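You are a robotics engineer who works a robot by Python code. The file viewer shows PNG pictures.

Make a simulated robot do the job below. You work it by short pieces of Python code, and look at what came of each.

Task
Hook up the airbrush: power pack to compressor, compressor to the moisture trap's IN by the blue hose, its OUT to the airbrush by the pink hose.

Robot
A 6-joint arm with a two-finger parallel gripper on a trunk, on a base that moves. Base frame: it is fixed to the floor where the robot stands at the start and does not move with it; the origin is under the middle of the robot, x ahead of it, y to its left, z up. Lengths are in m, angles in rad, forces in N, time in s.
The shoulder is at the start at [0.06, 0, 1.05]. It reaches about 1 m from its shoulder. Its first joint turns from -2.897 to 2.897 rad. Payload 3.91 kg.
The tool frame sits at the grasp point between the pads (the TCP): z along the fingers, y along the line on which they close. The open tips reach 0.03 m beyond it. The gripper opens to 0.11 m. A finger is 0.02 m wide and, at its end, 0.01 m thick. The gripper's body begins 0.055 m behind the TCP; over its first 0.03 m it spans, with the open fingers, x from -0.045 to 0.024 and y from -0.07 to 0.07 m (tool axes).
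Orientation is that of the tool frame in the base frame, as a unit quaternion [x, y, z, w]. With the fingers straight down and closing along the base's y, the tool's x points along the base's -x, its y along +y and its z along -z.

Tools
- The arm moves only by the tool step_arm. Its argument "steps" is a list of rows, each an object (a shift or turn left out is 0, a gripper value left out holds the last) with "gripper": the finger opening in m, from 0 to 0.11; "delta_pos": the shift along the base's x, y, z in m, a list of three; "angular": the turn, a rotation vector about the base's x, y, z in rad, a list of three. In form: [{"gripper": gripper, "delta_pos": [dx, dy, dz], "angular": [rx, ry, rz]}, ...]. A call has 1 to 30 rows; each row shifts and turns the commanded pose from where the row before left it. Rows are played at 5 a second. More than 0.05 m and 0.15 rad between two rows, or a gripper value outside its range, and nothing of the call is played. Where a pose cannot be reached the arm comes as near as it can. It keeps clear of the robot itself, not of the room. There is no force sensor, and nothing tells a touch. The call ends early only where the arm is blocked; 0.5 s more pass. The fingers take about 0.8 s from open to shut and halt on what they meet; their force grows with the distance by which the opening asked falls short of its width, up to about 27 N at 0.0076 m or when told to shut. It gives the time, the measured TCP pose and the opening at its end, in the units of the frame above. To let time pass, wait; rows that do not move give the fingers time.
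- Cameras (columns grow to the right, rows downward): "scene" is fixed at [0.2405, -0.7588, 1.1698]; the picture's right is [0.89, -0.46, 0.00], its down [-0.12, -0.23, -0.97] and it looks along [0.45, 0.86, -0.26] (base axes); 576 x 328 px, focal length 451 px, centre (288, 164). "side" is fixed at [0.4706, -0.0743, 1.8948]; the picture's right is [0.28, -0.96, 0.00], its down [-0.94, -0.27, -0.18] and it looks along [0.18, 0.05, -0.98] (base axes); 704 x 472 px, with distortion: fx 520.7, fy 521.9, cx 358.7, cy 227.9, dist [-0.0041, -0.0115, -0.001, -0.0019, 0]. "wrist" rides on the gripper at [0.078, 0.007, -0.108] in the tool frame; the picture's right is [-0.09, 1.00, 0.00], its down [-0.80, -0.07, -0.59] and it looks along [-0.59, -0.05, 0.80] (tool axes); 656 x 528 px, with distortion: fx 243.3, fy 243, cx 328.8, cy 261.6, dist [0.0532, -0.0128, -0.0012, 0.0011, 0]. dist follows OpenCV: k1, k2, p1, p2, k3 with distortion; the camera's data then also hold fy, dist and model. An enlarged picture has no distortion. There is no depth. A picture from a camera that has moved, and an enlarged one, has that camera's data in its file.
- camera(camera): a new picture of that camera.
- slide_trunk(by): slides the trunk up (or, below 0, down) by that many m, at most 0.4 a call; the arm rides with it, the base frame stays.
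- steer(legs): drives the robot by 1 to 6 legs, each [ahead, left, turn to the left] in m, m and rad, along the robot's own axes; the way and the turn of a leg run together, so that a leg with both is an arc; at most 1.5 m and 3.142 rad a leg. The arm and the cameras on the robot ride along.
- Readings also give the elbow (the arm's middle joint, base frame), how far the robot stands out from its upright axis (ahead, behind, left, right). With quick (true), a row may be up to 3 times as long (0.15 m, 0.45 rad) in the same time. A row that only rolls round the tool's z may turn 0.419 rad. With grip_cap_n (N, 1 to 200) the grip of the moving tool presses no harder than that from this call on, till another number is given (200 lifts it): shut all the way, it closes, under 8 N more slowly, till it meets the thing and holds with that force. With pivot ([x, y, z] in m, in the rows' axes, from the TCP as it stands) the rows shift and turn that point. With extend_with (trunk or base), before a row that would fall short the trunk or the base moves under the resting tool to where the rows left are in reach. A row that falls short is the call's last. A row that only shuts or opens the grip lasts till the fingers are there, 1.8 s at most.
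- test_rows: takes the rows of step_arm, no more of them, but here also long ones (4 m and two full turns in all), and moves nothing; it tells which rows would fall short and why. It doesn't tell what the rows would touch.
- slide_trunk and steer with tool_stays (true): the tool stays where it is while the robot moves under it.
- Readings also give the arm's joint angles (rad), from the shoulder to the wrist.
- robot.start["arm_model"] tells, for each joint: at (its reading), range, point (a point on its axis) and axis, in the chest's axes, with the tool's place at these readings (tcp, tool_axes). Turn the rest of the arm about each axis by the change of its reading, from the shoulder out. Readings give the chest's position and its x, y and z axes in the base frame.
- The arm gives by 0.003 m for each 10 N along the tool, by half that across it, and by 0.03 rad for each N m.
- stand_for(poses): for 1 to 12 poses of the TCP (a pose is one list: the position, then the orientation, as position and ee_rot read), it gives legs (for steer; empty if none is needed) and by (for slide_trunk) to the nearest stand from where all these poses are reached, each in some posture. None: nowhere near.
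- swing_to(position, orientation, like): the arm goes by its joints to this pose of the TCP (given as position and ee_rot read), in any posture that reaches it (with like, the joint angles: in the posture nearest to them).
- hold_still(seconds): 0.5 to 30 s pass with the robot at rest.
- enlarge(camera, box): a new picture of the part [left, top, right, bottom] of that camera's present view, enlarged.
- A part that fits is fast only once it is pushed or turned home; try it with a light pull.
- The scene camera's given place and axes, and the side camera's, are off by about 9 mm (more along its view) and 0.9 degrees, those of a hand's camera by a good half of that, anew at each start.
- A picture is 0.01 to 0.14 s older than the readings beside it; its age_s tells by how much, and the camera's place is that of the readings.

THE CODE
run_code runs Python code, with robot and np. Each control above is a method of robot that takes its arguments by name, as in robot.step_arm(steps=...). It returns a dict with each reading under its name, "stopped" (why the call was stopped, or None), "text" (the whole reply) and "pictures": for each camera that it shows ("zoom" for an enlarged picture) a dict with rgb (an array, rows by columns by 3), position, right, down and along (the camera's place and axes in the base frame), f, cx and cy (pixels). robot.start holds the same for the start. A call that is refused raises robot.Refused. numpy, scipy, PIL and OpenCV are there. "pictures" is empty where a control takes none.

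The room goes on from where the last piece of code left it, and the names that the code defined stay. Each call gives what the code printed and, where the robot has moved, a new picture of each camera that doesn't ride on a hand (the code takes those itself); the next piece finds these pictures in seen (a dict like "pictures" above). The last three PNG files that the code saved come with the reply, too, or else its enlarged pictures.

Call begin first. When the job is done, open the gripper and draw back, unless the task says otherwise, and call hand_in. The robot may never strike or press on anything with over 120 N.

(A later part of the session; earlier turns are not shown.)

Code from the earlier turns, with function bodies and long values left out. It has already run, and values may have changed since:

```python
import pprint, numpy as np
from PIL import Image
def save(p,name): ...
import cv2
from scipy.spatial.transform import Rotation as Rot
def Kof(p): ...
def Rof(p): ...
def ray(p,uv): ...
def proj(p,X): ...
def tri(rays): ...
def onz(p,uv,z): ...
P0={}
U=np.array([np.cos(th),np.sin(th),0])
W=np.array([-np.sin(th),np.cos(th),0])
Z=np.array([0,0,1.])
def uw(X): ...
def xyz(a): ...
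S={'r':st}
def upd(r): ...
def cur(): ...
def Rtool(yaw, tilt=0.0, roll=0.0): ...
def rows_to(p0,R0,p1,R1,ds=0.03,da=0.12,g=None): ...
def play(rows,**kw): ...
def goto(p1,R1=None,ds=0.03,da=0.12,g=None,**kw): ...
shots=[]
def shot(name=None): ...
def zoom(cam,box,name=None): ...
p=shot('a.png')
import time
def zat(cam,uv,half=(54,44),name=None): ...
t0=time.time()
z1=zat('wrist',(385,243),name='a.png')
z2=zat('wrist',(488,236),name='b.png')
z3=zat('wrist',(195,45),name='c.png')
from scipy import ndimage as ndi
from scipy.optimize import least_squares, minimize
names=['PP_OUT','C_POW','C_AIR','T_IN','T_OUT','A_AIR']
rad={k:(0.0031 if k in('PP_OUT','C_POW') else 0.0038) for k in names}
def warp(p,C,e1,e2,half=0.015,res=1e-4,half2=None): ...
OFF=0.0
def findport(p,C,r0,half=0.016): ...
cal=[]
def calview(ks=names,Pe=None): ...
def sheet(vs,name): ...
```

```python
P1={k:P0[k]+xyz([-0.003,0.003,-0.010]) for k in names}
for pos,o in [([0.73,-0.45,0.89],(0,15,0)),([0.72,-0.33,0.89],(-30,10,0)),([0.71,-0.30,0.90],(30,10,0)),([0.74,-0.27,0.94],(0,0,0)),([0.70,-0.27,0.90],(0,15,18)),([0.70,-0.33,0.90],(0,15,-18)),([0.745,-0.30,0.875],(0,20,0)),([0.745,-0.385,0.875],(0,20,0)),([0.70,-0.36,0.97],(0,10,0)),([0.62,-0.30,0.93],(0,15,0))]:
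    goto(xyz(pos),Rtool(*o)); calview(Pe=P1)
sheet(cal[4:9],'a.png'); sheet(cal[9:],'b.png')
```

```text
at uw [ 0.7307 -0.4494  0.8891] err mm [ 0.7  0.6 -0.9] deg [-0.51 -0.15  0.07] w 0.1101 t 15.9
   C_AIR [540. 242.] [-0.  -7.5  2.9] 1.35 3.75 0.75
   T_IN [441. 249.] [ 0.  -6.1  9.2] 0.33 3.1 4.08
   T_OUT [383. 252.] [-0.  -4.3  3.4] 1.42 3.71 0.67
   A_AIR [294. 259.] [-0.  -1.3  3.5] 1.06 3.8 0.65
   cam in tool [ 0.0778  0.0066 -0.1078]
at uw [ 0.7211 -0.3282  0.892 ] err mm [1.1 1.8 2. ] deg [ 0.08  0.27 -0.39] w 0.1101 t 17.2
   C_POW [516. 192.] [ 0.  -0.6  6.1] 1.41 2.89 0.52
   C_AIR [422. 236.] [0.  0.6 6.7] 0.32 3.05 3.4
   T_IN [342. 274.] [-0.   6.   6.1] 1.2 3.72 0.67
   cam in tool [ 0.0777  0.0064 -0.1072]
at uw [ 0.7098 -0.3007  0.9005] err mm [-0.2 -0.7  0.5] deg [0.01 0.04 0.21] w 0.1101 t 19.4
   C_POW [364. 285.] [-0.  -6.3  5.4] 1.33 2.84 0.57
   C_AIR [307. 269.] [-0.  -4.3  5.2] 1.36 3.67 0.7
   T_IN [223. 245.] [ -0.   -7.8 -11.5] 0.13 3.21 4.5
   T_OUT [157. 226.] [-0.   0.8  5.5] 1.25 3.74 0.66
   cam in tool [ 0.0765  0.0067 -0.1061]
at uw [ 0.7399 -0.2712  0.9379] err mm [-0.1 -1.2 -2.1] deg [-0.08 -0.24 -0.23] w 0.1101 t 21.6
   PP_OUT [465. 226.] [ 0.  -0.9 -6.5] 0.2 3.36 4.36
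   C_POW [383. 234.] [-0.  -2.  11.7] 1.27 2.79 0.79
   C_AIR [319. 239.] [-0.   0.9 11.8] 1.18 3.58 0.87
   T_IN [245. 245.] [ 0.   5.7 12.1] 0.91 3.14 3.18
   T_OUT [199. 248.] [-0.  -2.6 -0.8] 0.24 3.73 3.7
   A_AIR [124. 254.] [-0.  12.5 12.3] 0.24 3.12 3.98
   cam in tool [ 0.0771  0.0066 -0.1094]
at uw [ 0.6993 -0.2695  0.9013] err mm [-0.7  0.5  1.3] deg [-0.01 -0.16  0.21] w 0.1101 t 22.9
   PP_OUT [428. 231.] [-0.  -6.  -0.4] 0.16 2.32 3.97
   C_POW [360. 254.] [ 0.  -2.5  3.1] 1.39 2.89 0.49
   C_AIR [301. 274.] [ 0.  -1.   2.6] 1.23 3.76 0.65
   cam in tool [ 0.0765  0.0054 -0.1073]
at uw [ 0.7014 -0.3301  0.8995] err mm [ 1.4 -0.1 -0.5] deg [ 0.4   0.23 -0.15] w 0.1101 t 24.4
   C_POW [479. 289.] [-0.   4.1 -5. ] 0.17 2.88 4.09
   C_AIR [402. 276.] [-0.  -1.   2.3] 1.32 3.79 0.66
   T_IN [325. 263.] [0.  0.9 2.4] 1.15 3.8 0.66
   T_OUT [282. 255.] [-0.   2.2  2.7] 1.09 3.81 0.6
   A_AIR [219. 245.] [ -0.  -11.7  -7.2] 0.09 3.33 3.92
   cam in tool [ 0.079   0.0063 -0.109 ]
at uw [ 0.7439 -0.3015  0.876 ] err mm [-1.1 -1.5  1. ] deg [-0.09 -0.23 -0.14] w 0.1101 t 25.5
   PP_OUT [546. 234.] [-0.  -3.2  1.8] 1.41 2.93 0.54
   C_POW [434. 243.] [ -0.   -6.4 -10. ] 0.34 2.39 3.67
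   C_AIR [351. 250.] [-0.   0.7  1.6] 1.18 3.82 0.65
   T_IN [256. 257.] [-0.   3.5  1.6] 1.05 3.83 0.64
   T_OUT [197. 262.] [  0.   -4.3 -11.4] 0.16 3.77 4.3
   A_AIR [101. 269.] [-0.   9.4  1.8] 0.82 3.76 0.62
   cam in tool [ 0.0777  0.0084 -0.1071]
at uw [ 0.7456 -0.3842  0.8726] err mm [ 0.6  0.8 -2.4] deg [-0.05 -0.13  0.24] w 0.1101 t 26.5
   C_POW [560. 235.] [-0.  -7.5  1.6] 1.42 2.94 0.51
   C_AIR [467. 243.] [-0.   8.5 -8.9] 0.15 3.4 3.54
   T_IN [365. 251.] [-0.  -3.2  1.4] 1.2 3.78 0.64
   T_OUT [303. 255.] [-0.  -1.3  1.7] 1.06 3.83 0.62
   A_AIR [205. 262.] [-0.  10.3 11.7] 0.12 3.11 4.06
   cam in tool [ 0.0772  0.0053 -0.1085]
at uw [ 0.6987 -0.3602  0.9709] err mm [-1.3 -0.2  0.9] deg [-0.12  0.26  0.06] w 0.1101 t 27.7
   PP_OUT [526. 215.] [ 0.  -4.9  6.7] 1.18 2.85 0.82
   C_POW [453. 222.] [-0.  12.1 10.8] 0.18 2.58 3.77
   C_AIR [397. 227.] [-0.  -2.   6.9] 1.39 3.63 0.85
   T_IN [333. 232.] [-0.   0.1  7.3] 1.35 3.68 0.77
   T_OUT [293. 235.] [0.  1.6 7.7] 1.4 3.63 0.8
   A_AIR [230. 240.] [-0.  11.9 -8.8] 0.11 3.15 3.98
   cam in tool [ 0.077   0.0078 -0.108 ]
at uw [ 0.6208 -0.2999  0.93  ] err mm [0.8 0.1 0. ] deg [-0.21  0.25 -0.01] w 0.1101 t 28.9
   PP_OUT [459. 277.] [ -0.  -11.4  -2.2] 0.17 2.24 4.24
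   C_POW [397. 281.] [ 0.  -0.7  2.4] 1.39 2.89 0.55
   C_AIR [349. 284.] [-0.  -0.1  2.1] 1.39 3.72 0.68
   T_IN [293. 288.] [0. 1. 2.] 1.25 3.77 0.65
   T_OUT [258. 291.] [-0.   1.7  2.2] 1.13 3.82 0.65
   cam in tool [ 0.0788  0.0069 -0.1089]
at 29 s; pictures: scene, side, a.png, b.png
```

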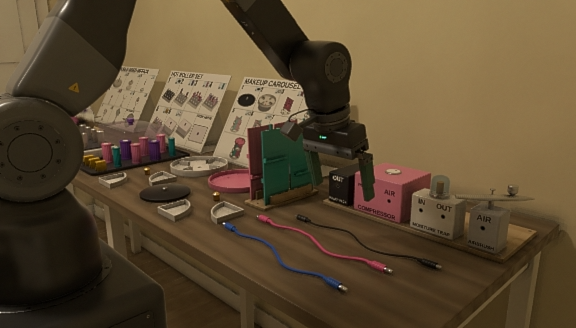

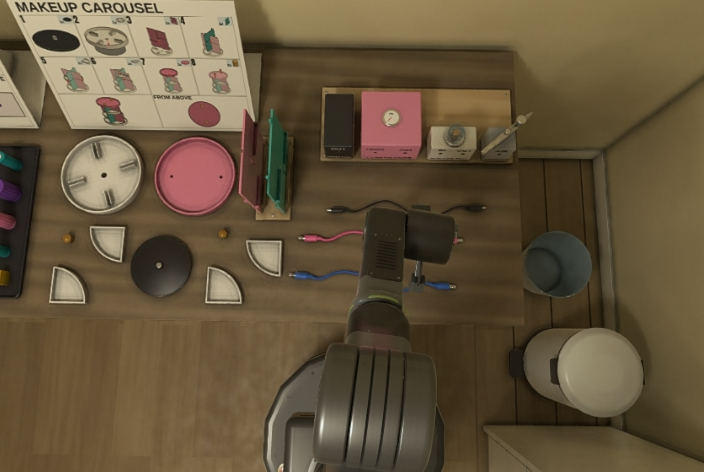

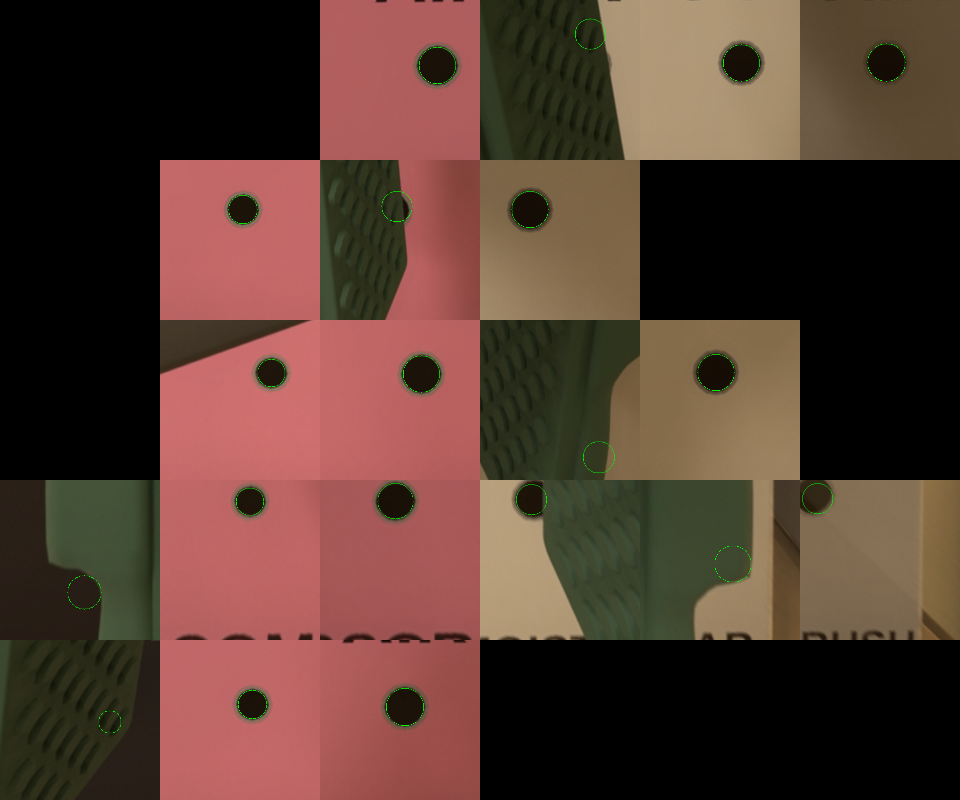

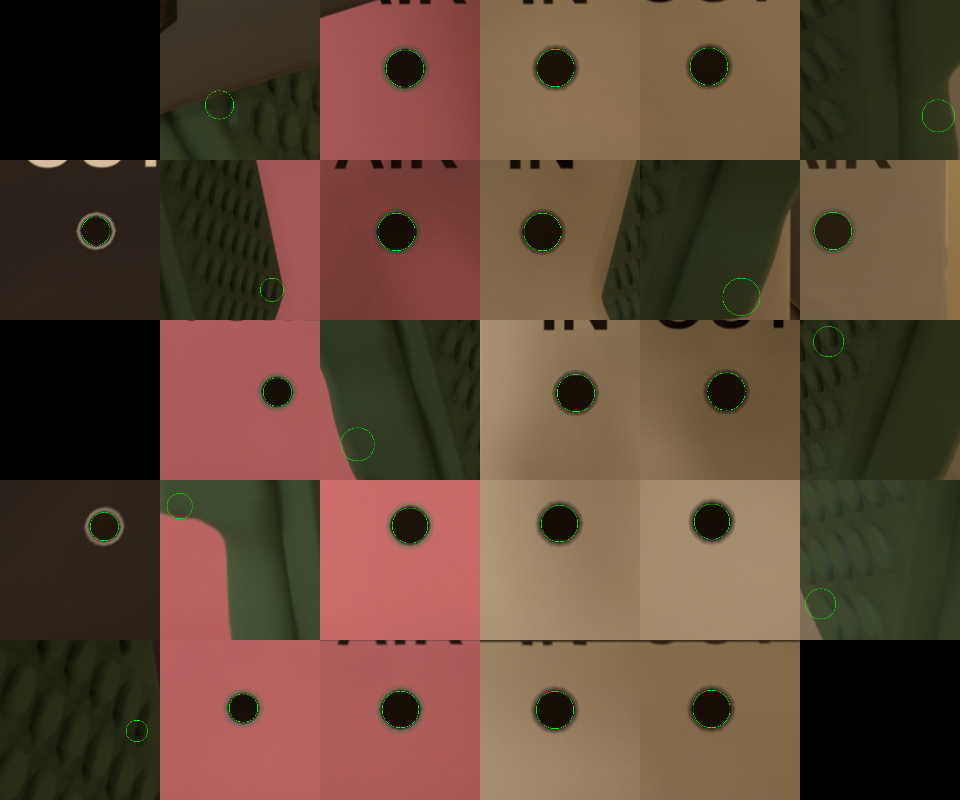

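```python
def corr(p,h):
    q=dict(p); R=Rof(p)
    q['position']=np.asarray(p['position'])+R.T@h[:3]
    R2=Rot.from_rotvec(h[3:6]).as_matrix()@R
    q['right'],q['down'],q['along']=R2
    return q
obs=[]
for i,v in enumerate(cal):
    for k,d in v['obs'].items():
        if d['score']>0.7 and d['rms']<1.0: obs.append((i,k,d['z'],d['uv']))
print(len(obs))
def pin(p,X):
    Xc=Rof(p)@(X-p['position']); return Xc[:2]/Xc[2]*p['f']+[p['cx'],p['cy']],Xc[2]
def res(x,out=False):
    h=x[:6];Pp=x[6:].reshape(6,3);r=[]
    for i,k,z,uv in obs:
        q=corr(z,h);a,dep=pin(q,Pp[names.index(k)]); r.append((a-uv)/z['f']*dep*1000)
    r=np.array(r)
    if out: return r
    return np.r_[r.ravel()/0.2,h[:3]/0.005,h[3:]/0.01]
x0=np.r_[np.zeros(6),np.array([P1[k] for k in names]).ravel()]
f=least_squares(res,x0,x_scale=1e-3)
print('h',f.x[:3]*1000,np.degrees(f.x[3:6])); C=np.linalg.inv(f.jac.T@f.jac); sdv=np.sqrt(np.diag(C)); print('sd',sdv[:3]*1000,np.degrees(sdv[3:6]),sdv[6:9]*1000)
for k,X in zip(names,f.x[6:].reshape(6,3)): print(k,uw(X))
r=res(f.x,True); print('rms',r.std(0))
for (i,k,z,uv),e in zip(obs,r): print(i,k,np.round(e,2))
```

```text
43
h [0.8719 2.2965 2.9854] [-0.1732  0.1718 -0.1712]
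sd [0.2716 0.3051 0.2   ] [0.0416 0.0429 0.0271] [0.3352 0.3867 0.3789]
PP_OUT [ 0.7965 -0.1452  0.8368]
C_POW [ 0.7996 -0.2221  0.8345]
C_AIR [ 0.7991 -0.2859  0.835 ]
T_IN [ 0.7995 -0.3617  0.8349]
T_OUT [ 0.7993 -0.4095  0.8351]
A_AIR [ 0.8022 -0.4884  0.8332]
rms [0.6032 0.3187]
0 PP_OUT [0.41 0.15]
0 C_POW [-0.56  0.14]
0 C_AIR [-0.35  0.09]
0 T_IN [-0.48  0.02]
0 T_OUT [-0.74  0.05]
2 PP_OUT [ 0.11 -0.15]
2 C_POW [ 0.69 -0.49]
2 C_AIR [ 0.66 -0.36]
2 T_IN [ 0.8 -0.4]
2 T_OUT [ 0.43 -0.26]
3 C_POW [-0.23  0.45]
3 T_IN [0.02 0.48]
3 T_OUT [-0.22  0.59]
4 C_AIR [ 0.49 -0.16]
4 T_OUT [ 0.61 -0.37]
4 A_AIR [-0.04 -0.29]
5 C_POW [-0.32 -0.53]
5 T_IN [-0.54 -0.46]
6 C_POW [-0.55 -0.13]
6 C_AIR [-0.16 -0.18]
6 T_OUT [-0.64 -0.49]
7 C_POW [ 0.04 -0.18]
7 C_AIR [ 0.33 -0.53]
8 C_POW [0.29 0.09]
8 C_AIR [0.54 0.15]
9 C_AIR [0.66 0.22]
9 T_IN [0.91 0.12]
9 T_OUT [0.86 0.08]
10 PP_OUT [-0.32  0.55]
10 C_AIR [-1.31  0.48]
10 T_IN [-1.27  0.4 ]
10 A_AIR [0.05 0.28]
11 C_POW [0.7  0.25]
11 T_IN [0.95 0.14]
11 T_OUT [0.72 0.18]
12 PP_OUT [-0.19 -0.56]
12 C_AIR [-0.94 -0.03]
12 T_IN [-0.89 -0.11]
12 T_OUT [-0.95 -0.18]
13 C_POW [-0.26  0.25]
13 C_AIR [0.12 0.27]
13 T_IN [0.31 0.16]
13 T_OUT [0.26 0.25]
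at 29 s; pictures: none, as the robot has not moved
```

```python
vi=sorted(set(o[0] for o in obs))
# nominal hand-eye from all shots
cin=np.array([v['full']['R'].inv().apply(v['full']['position']-v['full']['tcp']) for v in cal]); print(cin.mean(0),cin.std(0))
Rin=Rot.from_matrix([Rof(v['full'])@v['full']['R'].as_matrix() for v in cal]); RCT=Rin.mean(); print(RCT.as_matrix(),np.degrees((Rin*RCT.inv()).as_rotvec()).std(0))
cT=cin.mean(0)
def ports_from(q): # u0,z0,dth, w1..w6
    return np.array([xyz([q[0]+q[2]*(w+0.3),w,q[1]]) for w in q[3:9]])
def viewpose(z,h,n):
    q=dict(z); R=Rof(z); q['position']=np.asarray(z['position'])+n[:3]
    R2=R@Rot.from_rotvec(n[3:]).as_matrix().T; q['right'],q['down'],q['along']=R2
    return corr(q,h)
def res2(x,out=False,sp=0.0006,sr=0.0015):
    h=x[:6];Pp=ports_from(x[6:15]);N=x[15:].reshape(-1,6);r=[]
    for i,k,z,uv in obs:
        q=viewpose(z,h,N[vi.index(i)]);a,dep=pin(q,Pp[names.index(k)]); r.append((a-uv))
    r=np.array(r)
    if out: return r
    return np.r_[r.ravel()/0.5,h[:3]/0.005,h[3:]/0.01,(N[:,:3]/sp).ravel(),(N[:,3:]/sr).ravel()]
x0=np.r_[f.x[:6],0.799,0.835,0,[uw(X)[1] for X in f.x[6:].reshape(6,3)],np.zeros(6*len(vi))]
f2=least_squares(res2,x0,x_scale=1e-3)
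C=np.linalg.inv(f2.jac.T@f2.jac); sdv=np.sqrt(np.diag(C))
print('h',f2.x[:3]*1000,np.degrees(f2.x[3:6]),'sd',sdv[:3]*1000,np.degrees(sdv[3:6]))
print(f2.x[6:15],sdv[6:15]*1000); print('rms px',res2(f2.x,True).std(0),'cost',2*f2.cost)
N=f2.x[15:].reshape(-1,6)
for i,n in zip(vi,N):
    v=cal[i]['full']; dt=v['tcp']+v['R'].apply(cT)-v['position']
    print(i,np.round(uw(n[:3])*1000,2),np.round(np.degrees(n[3:]),2),' tcp-based minus cam',np.round(uw(dt)*1000,2))
```

```text
[ 0.0774  0.0066 -0.108 ] [0.0008 0.0009 0.0009]
[[-0.0881  0.9961 -0.0007]
 [-0.8008 -0.0712 -0.5946]
 [-0.5924 -0.0518  0.804 ]] [0.0705 0.082  0.0519]
h [0.7386 2.1557 3.1386] [-0.1226  0.1432 -0.1148] sd [0.8133 1.2273 1.0648] [0.1341 0.1109 0.1179]
[ 0.8     0.8344 -0.0049 -0.1438 -0.2219 -0.2859 -0.3619 -0.4099 -0.4878] [0.8765 1.2555 3.2258 0.9274 0.8417 0.8061 0.8039 0.8199 0.9207]
rms px [0.104  0.0852] cost 27.40716228191408
0 [-0.4  -0.3   0.29] [-0.    0.   -0.02]  tcp-based minus cam [ 0.16 -0.2  -0.83]
2 [ 0.01  0.8  -0.54] [-0.03  0.03  0.04]  tcp-based minus cam [ 0.36  0.07 -0.81]
3 [-0.22 -0.29  0.64] [-0.01 -0.04  0.  ]  tcp-based minus cam [-0.63 -1.17  0.81]
4 [ 0.23  0.27 -0.32] [ 0.03  0.02 -0.05]  tcp-based minus cam [0.35 0.05 0.36]
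5 [-0.74  0.11  0.19] [-0.03  0.02  0.03]  tcp-based minus cam [0.25 0.07 0.94]
6 [-0.36 -0.39  0.2 ] [-0.02  0.   -0.05]  tcp-based minus cam [-1.01 -0.71  1.71]
7 [ 0.06  0.31 -0.42] [0.01 0.02 0.02]  tcp-based minus cam [-0.26  0.07 -1.36]
8 [-0.02  0.33  0.17] [-0.02 -0.02  0.06]  tcp-based minus cam [-1.08  1.06  0.81]
9 [ 0.68  0.43 -0.44] [0.07 0.02 0.03]  tcp-based minus cam [ 1.83  0.18 -0.58]
10 [ 0.31 -1.12  0.1 ] [-0.02 -0.03 -0.03]  tcp-based minus cam [-0.02 -1.82  0.97]
11 [-0.09  0.54  0.38] [ 0.04 -0.01  0.02]  tcp-based minus cam [-0.    1.34 -0.45]
12 [ 0.03 -0.71  0.01] [-0.03 -0.01 -0.05]  tcp-based minus cam [-0.4  -1.17  0.02]
13 [ 0.5   0.01 -0.25] [ 0.01 -0.    0.01]  tcp-based minus cam [ 1.57 -0.3  -0.45]
at 29 s; pictures: none, as the robot has not moved
```

```python
H=f2.x[:6].copy(); PORT=dict(zip(names,ports_from(f2.x[6:15])))
cT=np.array([0.0777,0.0068,-0.1080])
def cam(p):
    # corrected world camera: average of camera place and TCP-based place
    q=dict(p); Rt=Rot.from_matrix(RCT.as_matrix().T@Rof(p)).inv()
    q['position']=0.5*(np.asarray(p['position'])+p['tcp']+Rt.apply(cT))
    q2=corr(q,H); q2['Rt']=Rt; q2['T']=q['position']-Rt.apply(cT)
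    return q2
def camT(p):
    # the same picture with the camera in the tool frame
    q=dict(p); q['position']=cT.copy(); q['right'],q['down'],q['along']=RCT.as_matrix()
    return corr(q,H)
# commanded pose tracking
CMD={'p':cur()[0].copy(),'R':cur()[1]}
def go(p1,R1=None,ds=0.03,da=0.12,g=None,quiet=False,**kw):
    if R1 is None: R1=CMD['R']
    p1=np.asarray(p1,float)
    r=play(rows_to(CMD['p'],CMD['R'],p1,R1,ds,da,g),**kw)
    p,R=cur()
    if r.get('stopped'): CMD['p'],CMD['R']=p.copy(),R
    else: CMD['p'],CMD['R']=p1.copy(),R1
    if not quiet: print('at uw',uw(p),'err mm',np.round((uw(p)-uw(p1))*1000,1),'deg',np.round(np.degrees(uw((R*R1.inv()).as_rotvec())),2),'w',r['width'],'t',r['t'])
    return r
def grip(g,n=1,**kw):
    r=upd(robot.step_arm(steps=[{'gripper':g}]*n,**kw)); print('width',r['width']); return r
print(robot.test_rows(steps=rows_to(CMD['p'],CMD['R'],xyz([0.685,-0.165,0.90]),Rtool(90,20),1,3))['text'])
go(xyz([0.685,-0.20,0.92]),Rtool(90,20),g=0.04)
A1=shot('a.png')
go(xyz([0.685,-0.165,0.86]),Rtool(90,20))
A2=shot('b.png'); print(S['r']['text'])
Xb=xyz([0.685,-0.143,0.786]); print(proj(cam(A1),Xb),proj(cam(A2),Xb))
A2z=zat('wrist',proj(cam(A2),Xb)[0],name='c.png')
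```

```text
every row is in reach
at uw [ 0.6844 -0.1986  0.9204] err mm [-0.6  1.4  0.4] deg [ 0.51  0.28 -0.07] w 0.0393 t 32.1
at uw [ 0.6838 -0.1629  0.8589] err mm [-1.2  2.1 -1.1] deg [ 0.17  0.36 -0.24] w 0.0393 t 33.2
t: 33.2
position: [0.7025, 0.0245, 0.8589]
ee_rot: [0.782, -0.599, -0.141, -0.104]
width: 0.0393
joint angles: [-0.026, 0.923, 0.0, 1.367, 0.459, 0.899, -1.838]
elbow: [0.4918, -0.0547, 1.3466]
joints allow a turn about the tool's z of: [4.712, -1.047]
trunk travel left (down, up): [-0.465, 0.075]
robot x, y, heading: [0.1416, -0.1625, 0.269]
stands out: [0.666, 0.28, 0.28, 0.28]
chest position: [0.139, -0.1601, 1.0507]
chest axes: [[0.9643, 0.265, -0.0016], [-0.265, 0.9643, 0.0], [0.0016, 0.0004, 1.0]]
[[327.6135 178.7612]] [[326.2241 192.035 ]]
at 33 s; pictures: scene, side, a.png, b.png, c.png
```

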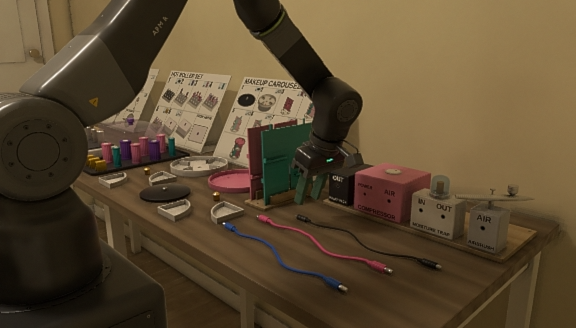

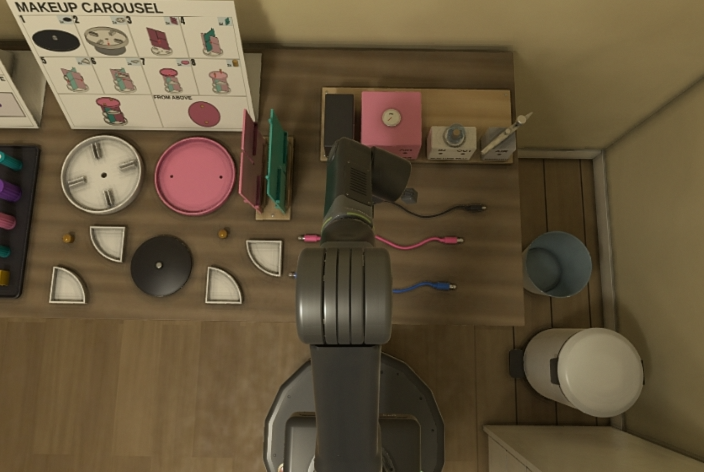

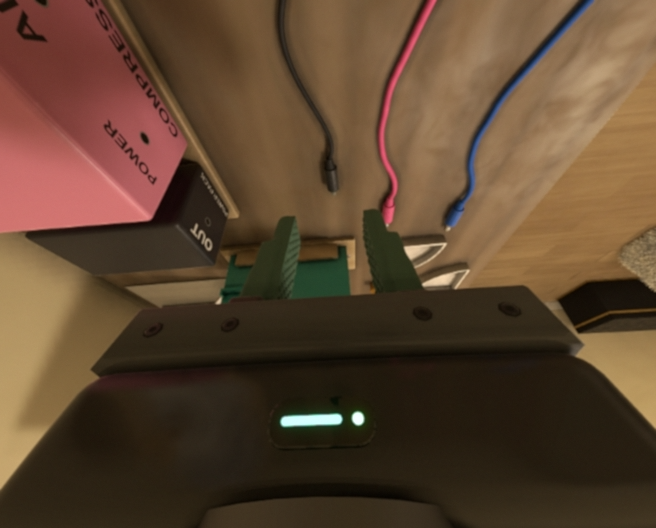

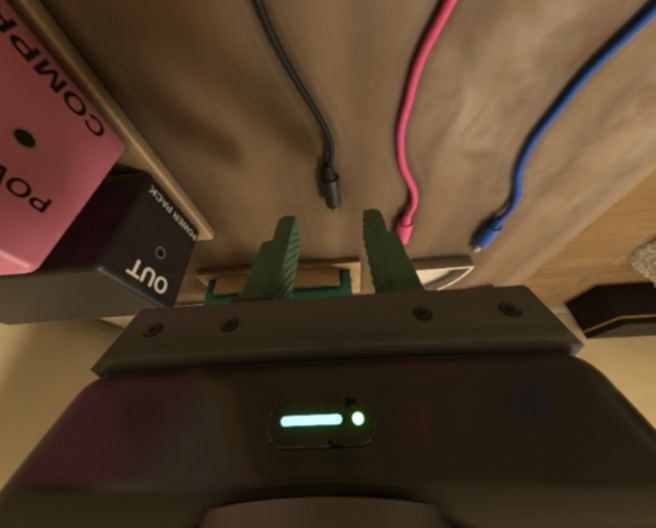

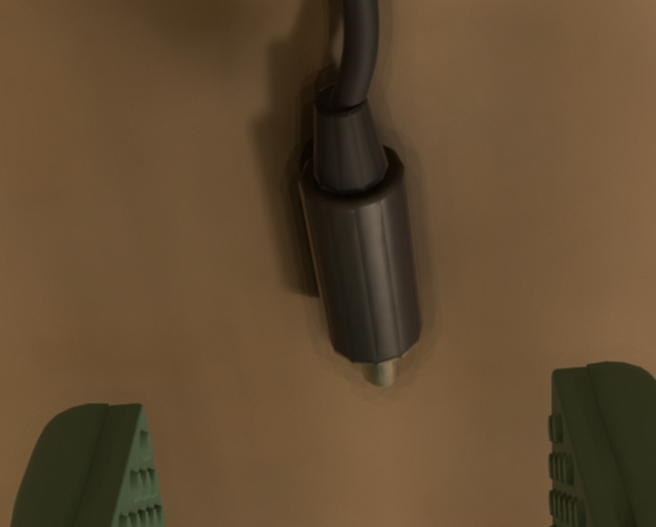

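```python
go(xyz([0.71,-0.17,0.88]),Rtool(0,5))
A3=shot('a.png'); print(proj(cam(A3),Xb))
A3z=zat('wrist',proj(cam(A3),Xb)[0],name='b.png')
go(xyz([0.66,-0.16,0.85]),Rtool(0,20))
A4=shot()
A4z=zat('wrist',proj(cam(A4),Xb)[0],name='c.png')
```

```text
at uw [ 0.7092 -0.1681  0.8802] err mm [-0.8  1.9  0.2] deg [ 0.13 -0.11 -0.32] w 0.0393 t 36.3
[[357.9277 146.4714]]
at uw [ 0.6589 -0.1583  0.8491] err mm [-1.1  1.7 -0.9] deg [ 0.24 -0.14 -0.3 ] w 0.0393 t 37.5
at 37 s; pictures: scene, side, a.png, b.png, c.png
```

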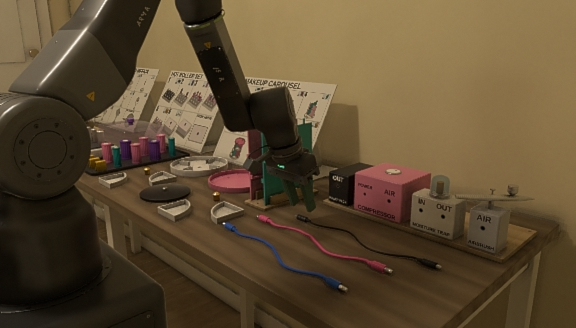

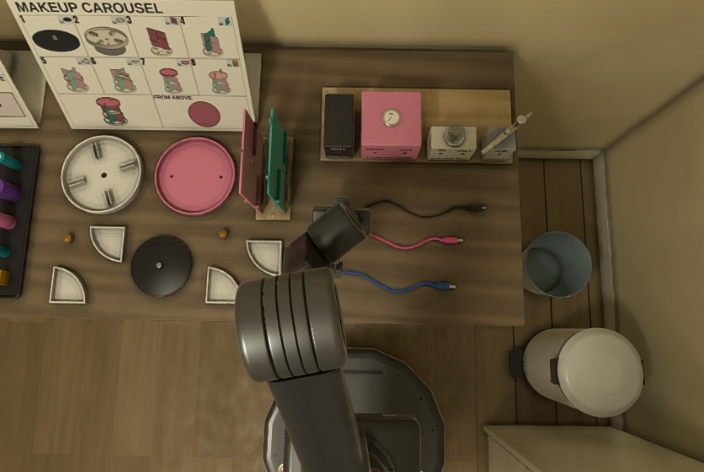

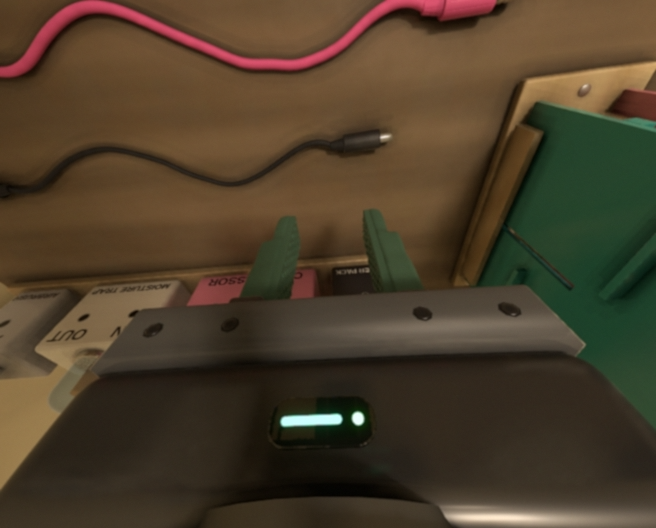

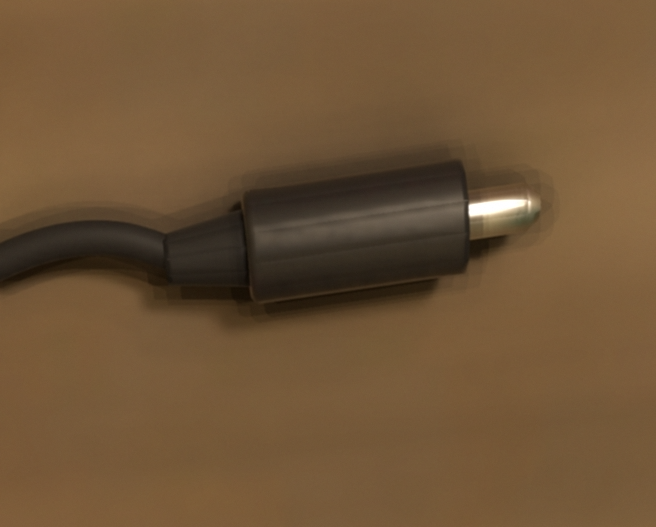

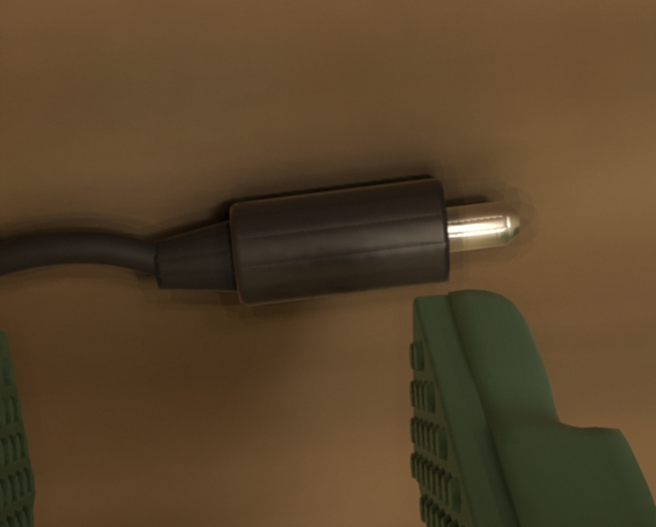

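```python
c2,c3,c4=cam(A2z),cam(A3z),cam(A4z)
pl={}
for n,o in {'front':[(c3,(468,216)),(c4,(447,229))],'rear':[(c3,(247,248)),(c4,(234,254)),(c2,(351,174))],'tip':[(c3,(542,205)),(c4,(521,224)),(c2,(380,378))],'boot':[(c3,(166,258)),(c4,(156,264)),(c2,(340,102))]}.items():
    X,e=tri([ray(c,uv) for c,uv in o]); pl[n]=X; print(n,uw(X),e)
print('dia',113/c3['f']*(Rof(c3)@(pl['front']-c3['position']))[2],'pin',50/c3['f']*(Rof(c3)@(pl['front']-c3['position']))[2])
# fingertip corners in the tool frame
ct=camT(A2z)
def onplane(p,uv,n,d):
    o,v=ray(p,uv); n=np.asarray(n,float); return o+v*(d-o@n)/(v@n)
for uv in [(143,405),(553,370)]: print(uv,onplane(ct,uv,[1,0,0],0.010),onplane(ct,uv,[0,0,1],0.03))
print(pin(ct,np.array([0.01,-0.0197,0.03])),pin(ct,np.array([0.01,0.0197,0.03])))
ct1=camT(z1); print('open tip',onplane(ct1,(556,37),[1,0,0],0.01),onplane(ct1,(531,203),[1,0,0],-0.01))
```

```text
front [ 0.6813 -0.1277  0.7857] [0.001, 0.001]
rear [ 0.6818 -0.1546  0.7854] [0.0013, 0.0007, 0.0009]
tip [ 0.6809 -0.1191  0.7851] [0.0013, 0.0009, 0.0014]
boot [ 0.6822 -0.1646  0.7854] [0.0012, 0.0008, 0.0009]
dia 0.013650717049622509 pin 0.006040140287443588
(143, 405) [ 0.01   -0.0192  0.0305] [ 0.0102 -0.0191  0.03  ]
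(553, 370) [0.01   0.0222 0.0306] [0.0103 0.0222 0.03  ]
(array([137.6384, 407.64  ]), np.float64(0.14940172710397562)) (array([528.3318, 374.6791]), np.float64(0.14726919186577453))
open tip [0.01   0.0575 0.0303] [-0.01   0.058  0.032]
at 37 s; pictures: none, as the robot has not moved
```

```python
def camT_h(p,h):
    q=dict(p); q['position']=cT.copy(); q['right'],q['down'],q['along']=RCT.as_matrix(); return corr(q,h)
def avgpose(p):
    q=dict(p); Rt=Rot.from_matrix(RCT.as_matrix().T@Rof(p)).inv()
    q['position']=0.5*(np.asarray(p['position'])+p['tcp']+Rt.apply(cT)); return q
obsA=[(i,k,avgpose(z),uv) for i,k,z,uv in obs]
def res3(x,sp=0.00045,sr=0.001):
    h=x[:6];Pp=ports_from(x[6:15]);N=x[15:].reshape(-1,6);r=[]
    for i,k,z,uv in obsA:
        q=viewpose(z,h,N[vi.index(i)]);a,dep=pin(q,Pp[names.index(k)]); r.append((a-uv))
    r=np.array(r); c=camT_h(A2z,h)
    a=onplane(c,(143,405),[1,0,0],0.01);b=onplane(c,(553,370),[1,0,0],0.01)
    return np.r_[r.ravel()/0.2,h[:3]/0.005,h[3:]/0.01,(N[:,:3]/sp).ravel(),(N[:,3:]/sr).ravel(),(a[1]+b[1])/2/0.0002,(a[2]-b[2])/0.0002]
f3=least_squares(res3,f2.x,x_scale=1e-3)
C=np.linalg.inv(f3.jac.T@f3.jac); sdv=np.sqrt(np.diag(C))
print('h',f3.x[:3]*1000,np.degrees(f3.x[3:6]),'sd',sdv[:3]*1000,np.degrees(sdv[3:6]))
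print(f3.x[6:15],sdv[6:15]*1000,'cost',2*f3.cost)
H=f3.x[:6].copy(); PORT=dict(zip(names,ports_from(f3.x[6:15])))
ct=camT(A2z)
for uv in [(143,405),(553,370)]: print(uv,onplane(ct,uv,[1,0,0],0.010))
c2,c3,c4=cam(A2z),cam(A3z),cam(A4z)
for n,o in {'front':[(c3,(468,216)),(c4,(447,229))],'rear':[(c3,(247,248)),(c4,(234,254)),(c2,(351,174))],'tip':[(c3,(542,205)),(c4,(521,224)),(c2,(380,378))],'boot':[(c3,(166,258)),(c4,(156,264)),(c2,(340,102))]}.items():
    X,e=tri([ray(c,uv) for c,uv in o]); pl[n]=X; print(n,uw(X),e)
CMD['p']=CMD['p']+xyz([-0.0009,0.0018,-0.0003]); CMD['R']=Rot.from_rotvec(xyz(np.radians([0.2,0.0,-0.23])))*CMD['R']
```

```text
h [-0.5922  3.0952  3.1502] [-0.1076  0.1737 -0.1033] sd [0.2536 0.8602 0.7782] [0.086  0.0699 0.0634]
[ 0.8001  0.8354 -0.0052 -0.1455 -0.2235 -0.2874 -0.3633 -0.4112 -0.489 ] [0.6302 0.9113 1.739  0.4397 0.3264 0.2734 0.2713 0.3068 0.434 ] cost 33.53905103780749
(143, 405) [ 0.01   -0.0204  0.0285]
(553, 370) [0.01   0.0206 0.0286]
front [ 0.682  -0.1292  0.7862] [0.001, 0.001]
rear [ 0.6825 -0.1558  0.7869] [0.0009, 0.0011, 0.0003]
tip [ 0.6817 -0.1204  0.7863] [0.001, 0.0007, 0.0003]
boot [ 0.6828 -0.1657  0.7869] [0.0008, 0.001, 0.0003]
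at 37 s; pictures: none, as the robot has not moved
```

```python
ZAX=0.7865; TILT=20
def dirv(yaw): return np.cos(np.radians(yaw))*U+np.sin(np.radians(yaw))*W
def grasp_pose(front,yaw,tilt=None,back=0.015,below=0.0015):
    tilt=TILT if tilt is None else tilt
    R=Rtool(yaw,tilt); T=front-dirv(yaw)*back-Z*below
    return T-R.apply([0,0,0.03]),R
Fp=pl['front'].copy(); Fp[2]=ZAX; yawp=91.2
gp,gR=grasp_pose(Fp,yawp)
go(xyz([0.67,-0.17,0.87]))
go(gp+Z*0.04,gR,g=0.032)
go(gp+Z*0.008,gR,ds=0.012)
B=zat('wrist',(328,205),name=None)
def circ(C,a,r,n=24):
    a=a/np.linalg.norm(a); e1=np.cross(a,[0,0,1.]) if abs(a[2])<0.9 else np.cross(a,[0,1.,0]); e1/=np.linalg.norm(e1); e2=np.cross(a,e1)
    t=np.linspace(0,2*np.pi,n,endpoint=False); return C+r*(np.cos(t)[:,None]*e1+np.sin(t)[:,None]*e2)
MOD={'blk':[(-0.0368,0.003),(-0.0268,0.0066),(0,0.0066),(0,0.0028),(0.007,0.0028),(0.0088,0.0013)]}
def draw(c,F,a,kind,im=None,col=(0,255,0),gain=1.0):
    if im is None: im=np.clip(np.asarray(c['rgb']).astype(float)*gain,0,255).astype(np.uint8)
    for s,r in MOD[kind]:
        uv=proj(c,circ(F+a*s,a,r,36))
        for x,y in uv: cv2.circle(im,(int(round(x)),int(round(y))),1,col,-1)
    return im
Image.fromarray(draw(cam(B),Fp,dirv(yawp),'blk',gain=1.5)).save('a.png')
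zat('scene',(305,205),half=(48,27),name='b.png');
```

```text
at uw [ 0.6699 -0.1714  0.8708] err mm [-0.1 -1.4  0.8] deg [ 0.17 -0.04 -0.05] w 0.0393 t 38.1
at uw [ 0.6828 -0.1559  0.8541] err mm [ 0.3 -1.5  0.9] deg [0.52 0.02 0.27] w 0.0318 t 41.2
at uw [ 0.6825 -0.1573  0.8221] err mm [ 0.  -2.9  0.9] deg [0.5  0.03 0.18] w 0.0318 t 42.2
at 42 s; pictures: scene, side, a.png, b.png
```

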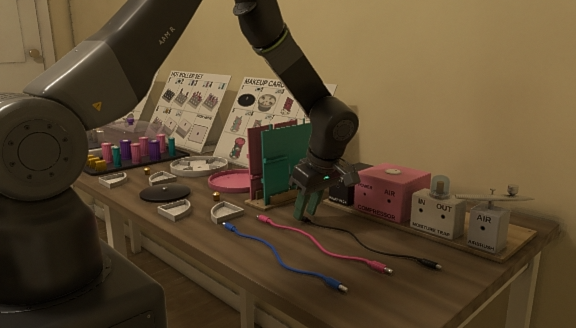

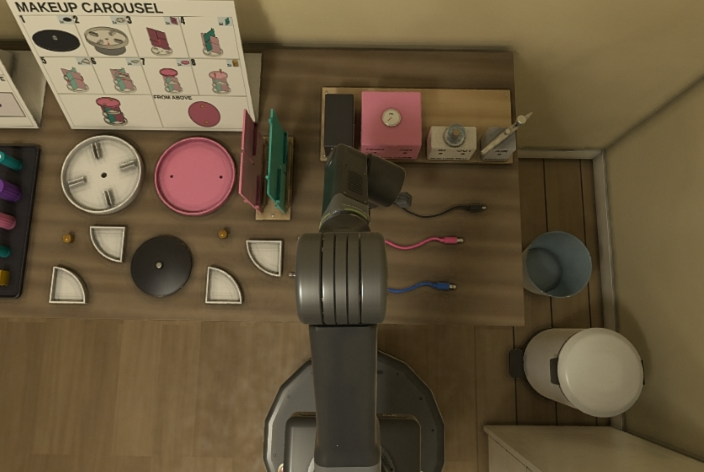

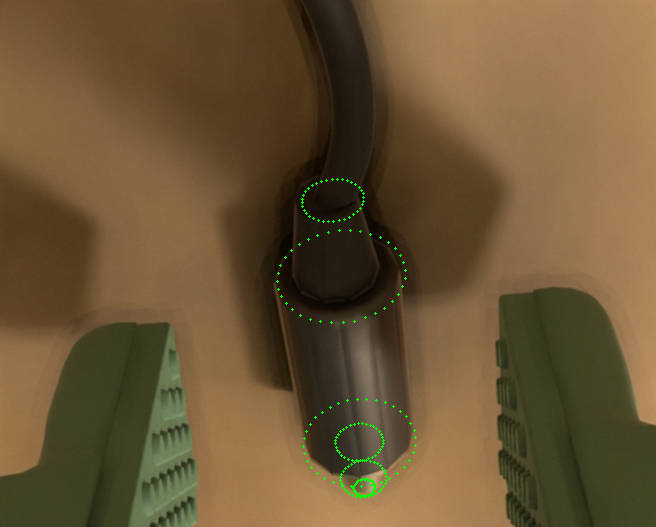

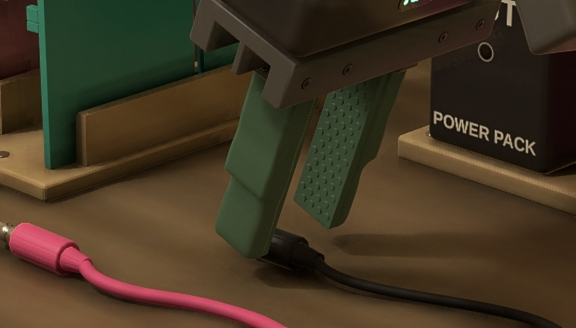

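```python
print(uw(cam(B)['T']-(gp+Z*0.008))*1000)
go(gp+xyz([0,0.0015,-0.0008]),gR,ds=0.005)
B0=zat('wrist',(330,225)); print(uw(cam(B0)['T']-gp)*1000)
Image.fromarray(draw(cam(B0),Fp,dirv(yawp),'blk',gain=1.5)).save('a.png')
grip(0.0)
B1=zat('wrist',(330,225))
Image.fromarray(draw(cam(B1),Fp,dirv(yawp),'blk',gain=1.5)).save('b.png')
zat('scene',(305,212),half=(48,27),name='c.png');
```

```text
[ 0.87   -2.9417  1.1848]
at uw [ 0.6809 -0.1543  0.8132] err mm [-1.7 -1.4  0.8] deg [0.44 0.15 0.03] w 0.0318 t 42.9
[-0.9247 -0.2978 -0.4656]
width 0.0119
at 44 s; pictures: scene, side, a.png, b.png, c.png
```

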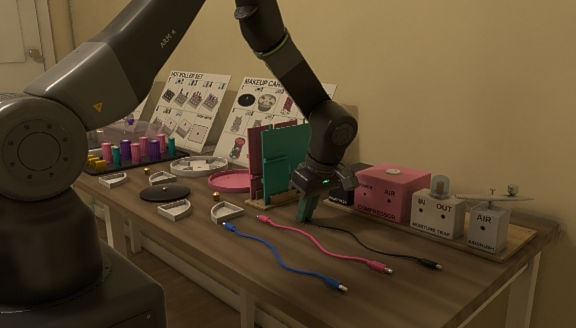

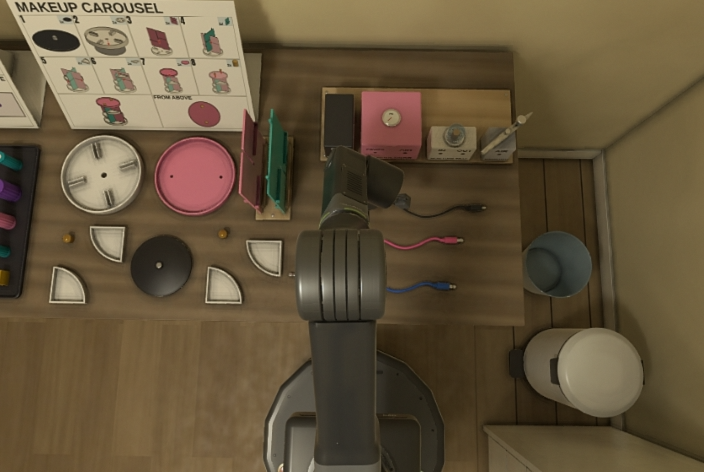

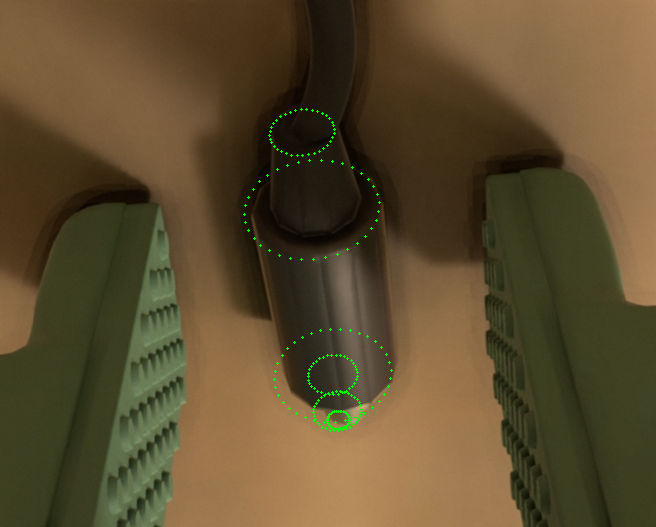

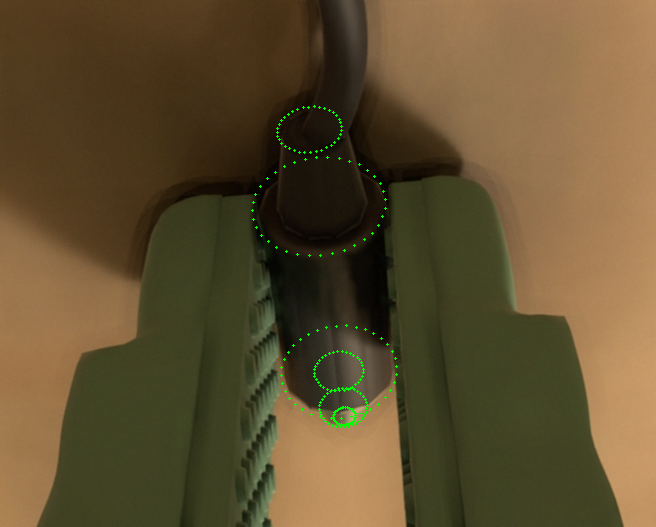

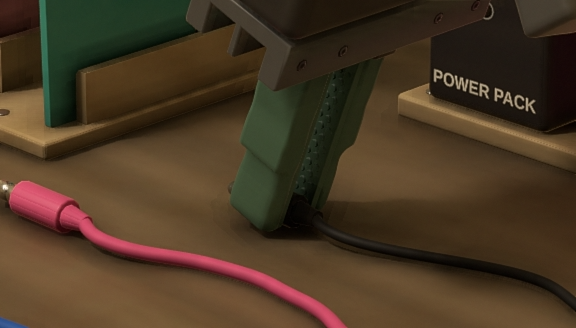

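```python
YAWP=0.3  # heading of the ports' axis
def inhand_nominal(tilt=None,back=0.015,below=0.0015):
    p,R=grasp_pose(np.zeros(3),0,tilt,back,below)
    return R.inv().apply(-p),R.inv().apply(dirv(0))
Ft,at=inhand_nominal(); print(Ft,at)
for b in (B0,B1):
    c=cam(b); print(c['Rt'].inv().apply(Fp-c['T']),c['Rt'].inv().apply(dirv(yawp)))
def port_pose(k,gap,Ft,R=None,off=(0,0)):
    R=R or Rtool(YAWP,TILT)
    F=PORT[k]-dirv(YAWP)*gap+W*off[0]+Z*off[1]
    return F-R.apply(Ft),R
go(CMD['p']+Z*0.05,ds=0.012)
p,R=port_pose('PP_OUT',0.06,Ft)
go(p+W*-0.01,R,ds=0.01,da=0.09)
p,R=port_pose('PP_OUT',0.03,Ft)
go(p,R,ds=0.01)
B2=zat('wrist',(333,235))
Image.fromarray(draw(camT(B2),Ft,at,'blk',gain=1.5)).save('a.png')
shot('b.png')
zat('scene',(330,185),half=(48,27),name='c.png');
```

```text
[-0.0146  0.      0.0337] [-0.9397 -0.      0.342 ]
[-0.0148 -0.0011  0.0335] [-0.9376 -0.0024  0.3478]
[-0.015  -0.0004  0.0344] [-0.9375 -0.0016  0.348 ]
at uw [ 0.6832 -0.1526  0.8629] err mm [0.7 0.3 0.5] deg [0.37 0.24 0.05] w 0.0119 t 45.3
at uw [ 0.7135 -0.1569  0.8635] err mm [-0.6 -0.9  1.5] deg [ 0.09 -0.36  0.08] w 0.0118 t 49.3
at uw [ 0.7434 -0.1469  0.8624] err mm [-0.7 -1.1  0.4] deg [ 0.07 -0.36  0.19] w 0.0118 t 50.5
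at 51 s; pictures: scene, side, a.png, b.png, c.png
```

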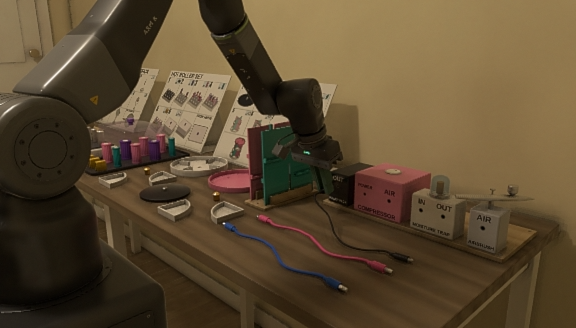

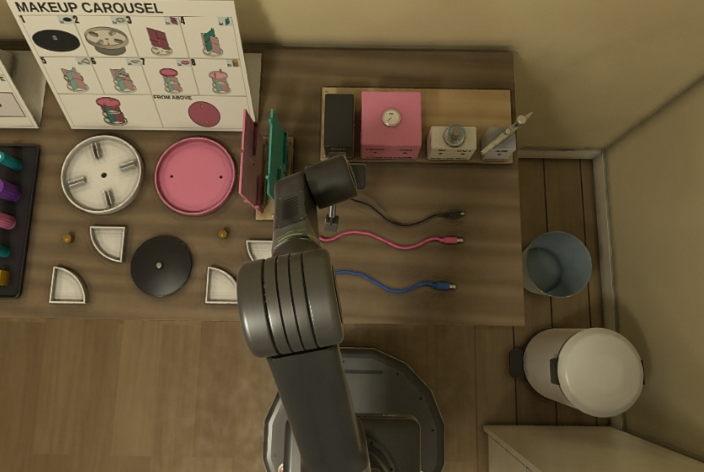

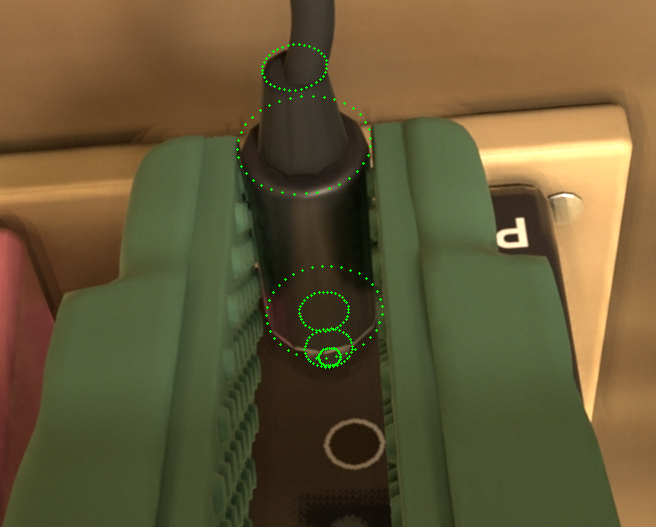

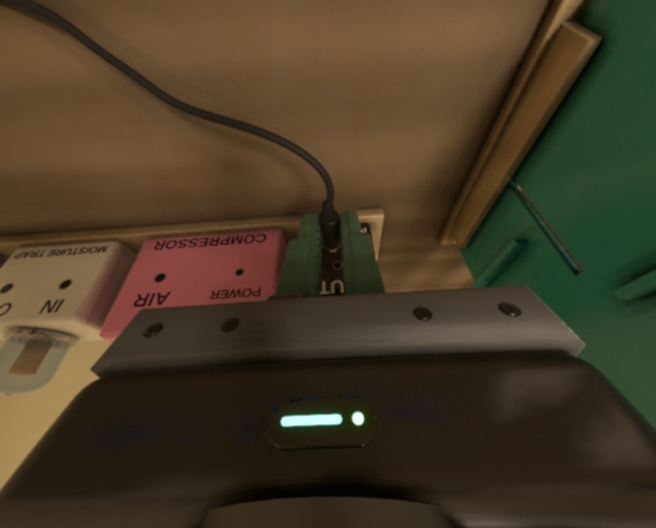

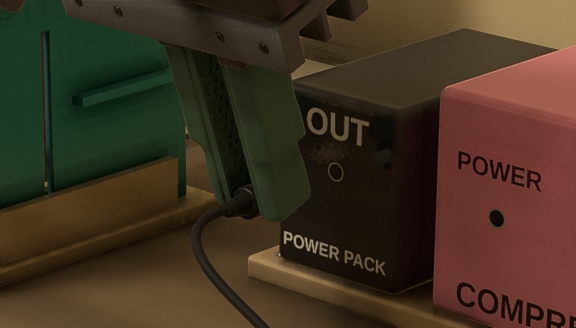

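```python
MOD['blk']=[(-0.0368,0.003),(-0.0268,0.0062),(-0.0004,0.0062),(0.007,0.00275),(0.0088,0.0013)]
FILLED=set()
def locate(target,others=None,verbose=True):
    p=shot(); c=cam(p); ob=[]
    ks=[k for k in names if k not in FILLED] if others is None else [target]+list(others)
    zt=None
    for k in ks:
        uv=proj(c,PORT[k])[0]; Xc=Rof(c)@(PORT[k]-c['position'])
        if Xc[2]<0.03 or not(30<uv[0]<626 and 30<uv[1]<292): continue
        z=zat('wrist',(333,235)) if k==target else zat('wrist',(min(max(uv[0],55),601),max(uv[1],45)))
        cz=cam(z); d=findport(cz,PORT[k],rad[k],half=0.008)
        ok=d['score']>0.7 and d['rms']<(2.0 if k==target else 1.0)
        if verbose: print('   ',k,np.round(uw(d['X']-PORT[k])*1000,2),round(d['score'],2),round(d['r']*1000,2),round(d['rms'],2),ok)
        if k==target: zt=z
        if ok: ob.append((k,cz,d['uv']))
    def rs(n):
        r=[]
        for k,cz,uv in ob:
            a,dep=pin(viewpose(cz,np.zeros(6),n),PORT[k]); r+=list((a-uv)/(0.5 if k==target else 1.2))
        return np.r_[r,n[:3]/0.0006,n[3:]/0.001]
    f=least_squares(rs,np.zeros(6),x_scale=1e-3); n=f.x
    Rt=Rot.from_rotvec(n[3:])*c['Rt']; cc=c['position']+n[:3]
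    T=cc-Rt.apply(camT(p)['position'])
    if verbose: print('    shift',np.round(uw(n[:3])*1000,2),'cost',round(2*f.cost,1))
    return dict(T=T,R=Rt,z=zt,n=n,full=p)
def report(L,k,Ft,at,plen):
    F=L['T']+L['R'].apply(Ft); a=L['R'].apply(at); tip=F+a*plen
    B=np.array([dirv(YAWP),dirv(YAWP+90),Z])
    e=B@(tip-PORT[k]); ab=B@a
    print('tip-port mm',np.round(e*1000,2),'front',np.round(B@(F-PORT[k])*1000,2),'axis yaw,pitch',np.round(np.degrees([ab[1],ab[2]]),2))
    return e,ab
def shift(d,**kw):
    return go(CMD['p']+dirv(YAWP)*d[0]+dirv(YAWP+90)*d[1]+Z*d[2],**kw)
Ft=np.array([-0.0149,-0.0003,0.0339]); at=np.array([-0.9380,-0.008,0.3466]); at/=np.linalg.norm(at)
L=locate('PP_OUT'); e,ab=report(L,'PP_OUT',Ft,at,0.0088)
shift([-0.004-e[0],-e[1],-e[2]],ds=0.006)
L=locate('PP_OUT'); e,ab=report(L,'PP_OUT',Ft,at,0.0088)
Image.fromarray(draw(camT(L['z']),Ft,at,'blk',gain=1.8)).save('a.png')
zat('scene',(330,185),half=(48,27),name='c.png');
```

```text
PP_OUT [-0.    1.02 -0.31] 1.04 3.22 0.44 True
    C_POW [ 0.    0.71 -0.17] 1.07 3.19 0.42 True
    C_AIR [-0.    0.6  -0.06] 1.14 4.01 0.66 True
    T_IN [0.   0.69 0.06] 1.0 4.02 0.65 True
    shift [ 0.51 -0.9  -0.06] cost 5.4
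tip-port mm [-20.7   -2.27   0.77] front [-29.5   -2.25   0.74] axis yaw,pitch [-0.12  0.2 ]
at uw [ 0.7586 -0.1445  0.8616] err mm [-2.2 -1.1  0.3] deg [ 0.14 -0.5   0.34] w 0.0118 t 51.5
    PP_OUT [-0.   -0.04 -1.21] 0.79 3.41 1.69 True
    C_POW [-0.   -0.83 -1.08] 1.08 3.2 0.43 True
    C_AIR [-0.   -1.45 -1.13] 1.09 4.02 0.64 True
    T_IN [ 0.   -2.15 -1.21] 0.94 4.06 0.69 True
    shift [ 1.31 -0.03  0.17] cost 6.1
tip-port mm [-4.09  0.07  0.31] front [-12.89   0.09   0.29] axis yaw,pitch [-0.17  0.16]
at 52 s; pictures: scene, side, a.png, c.png
```

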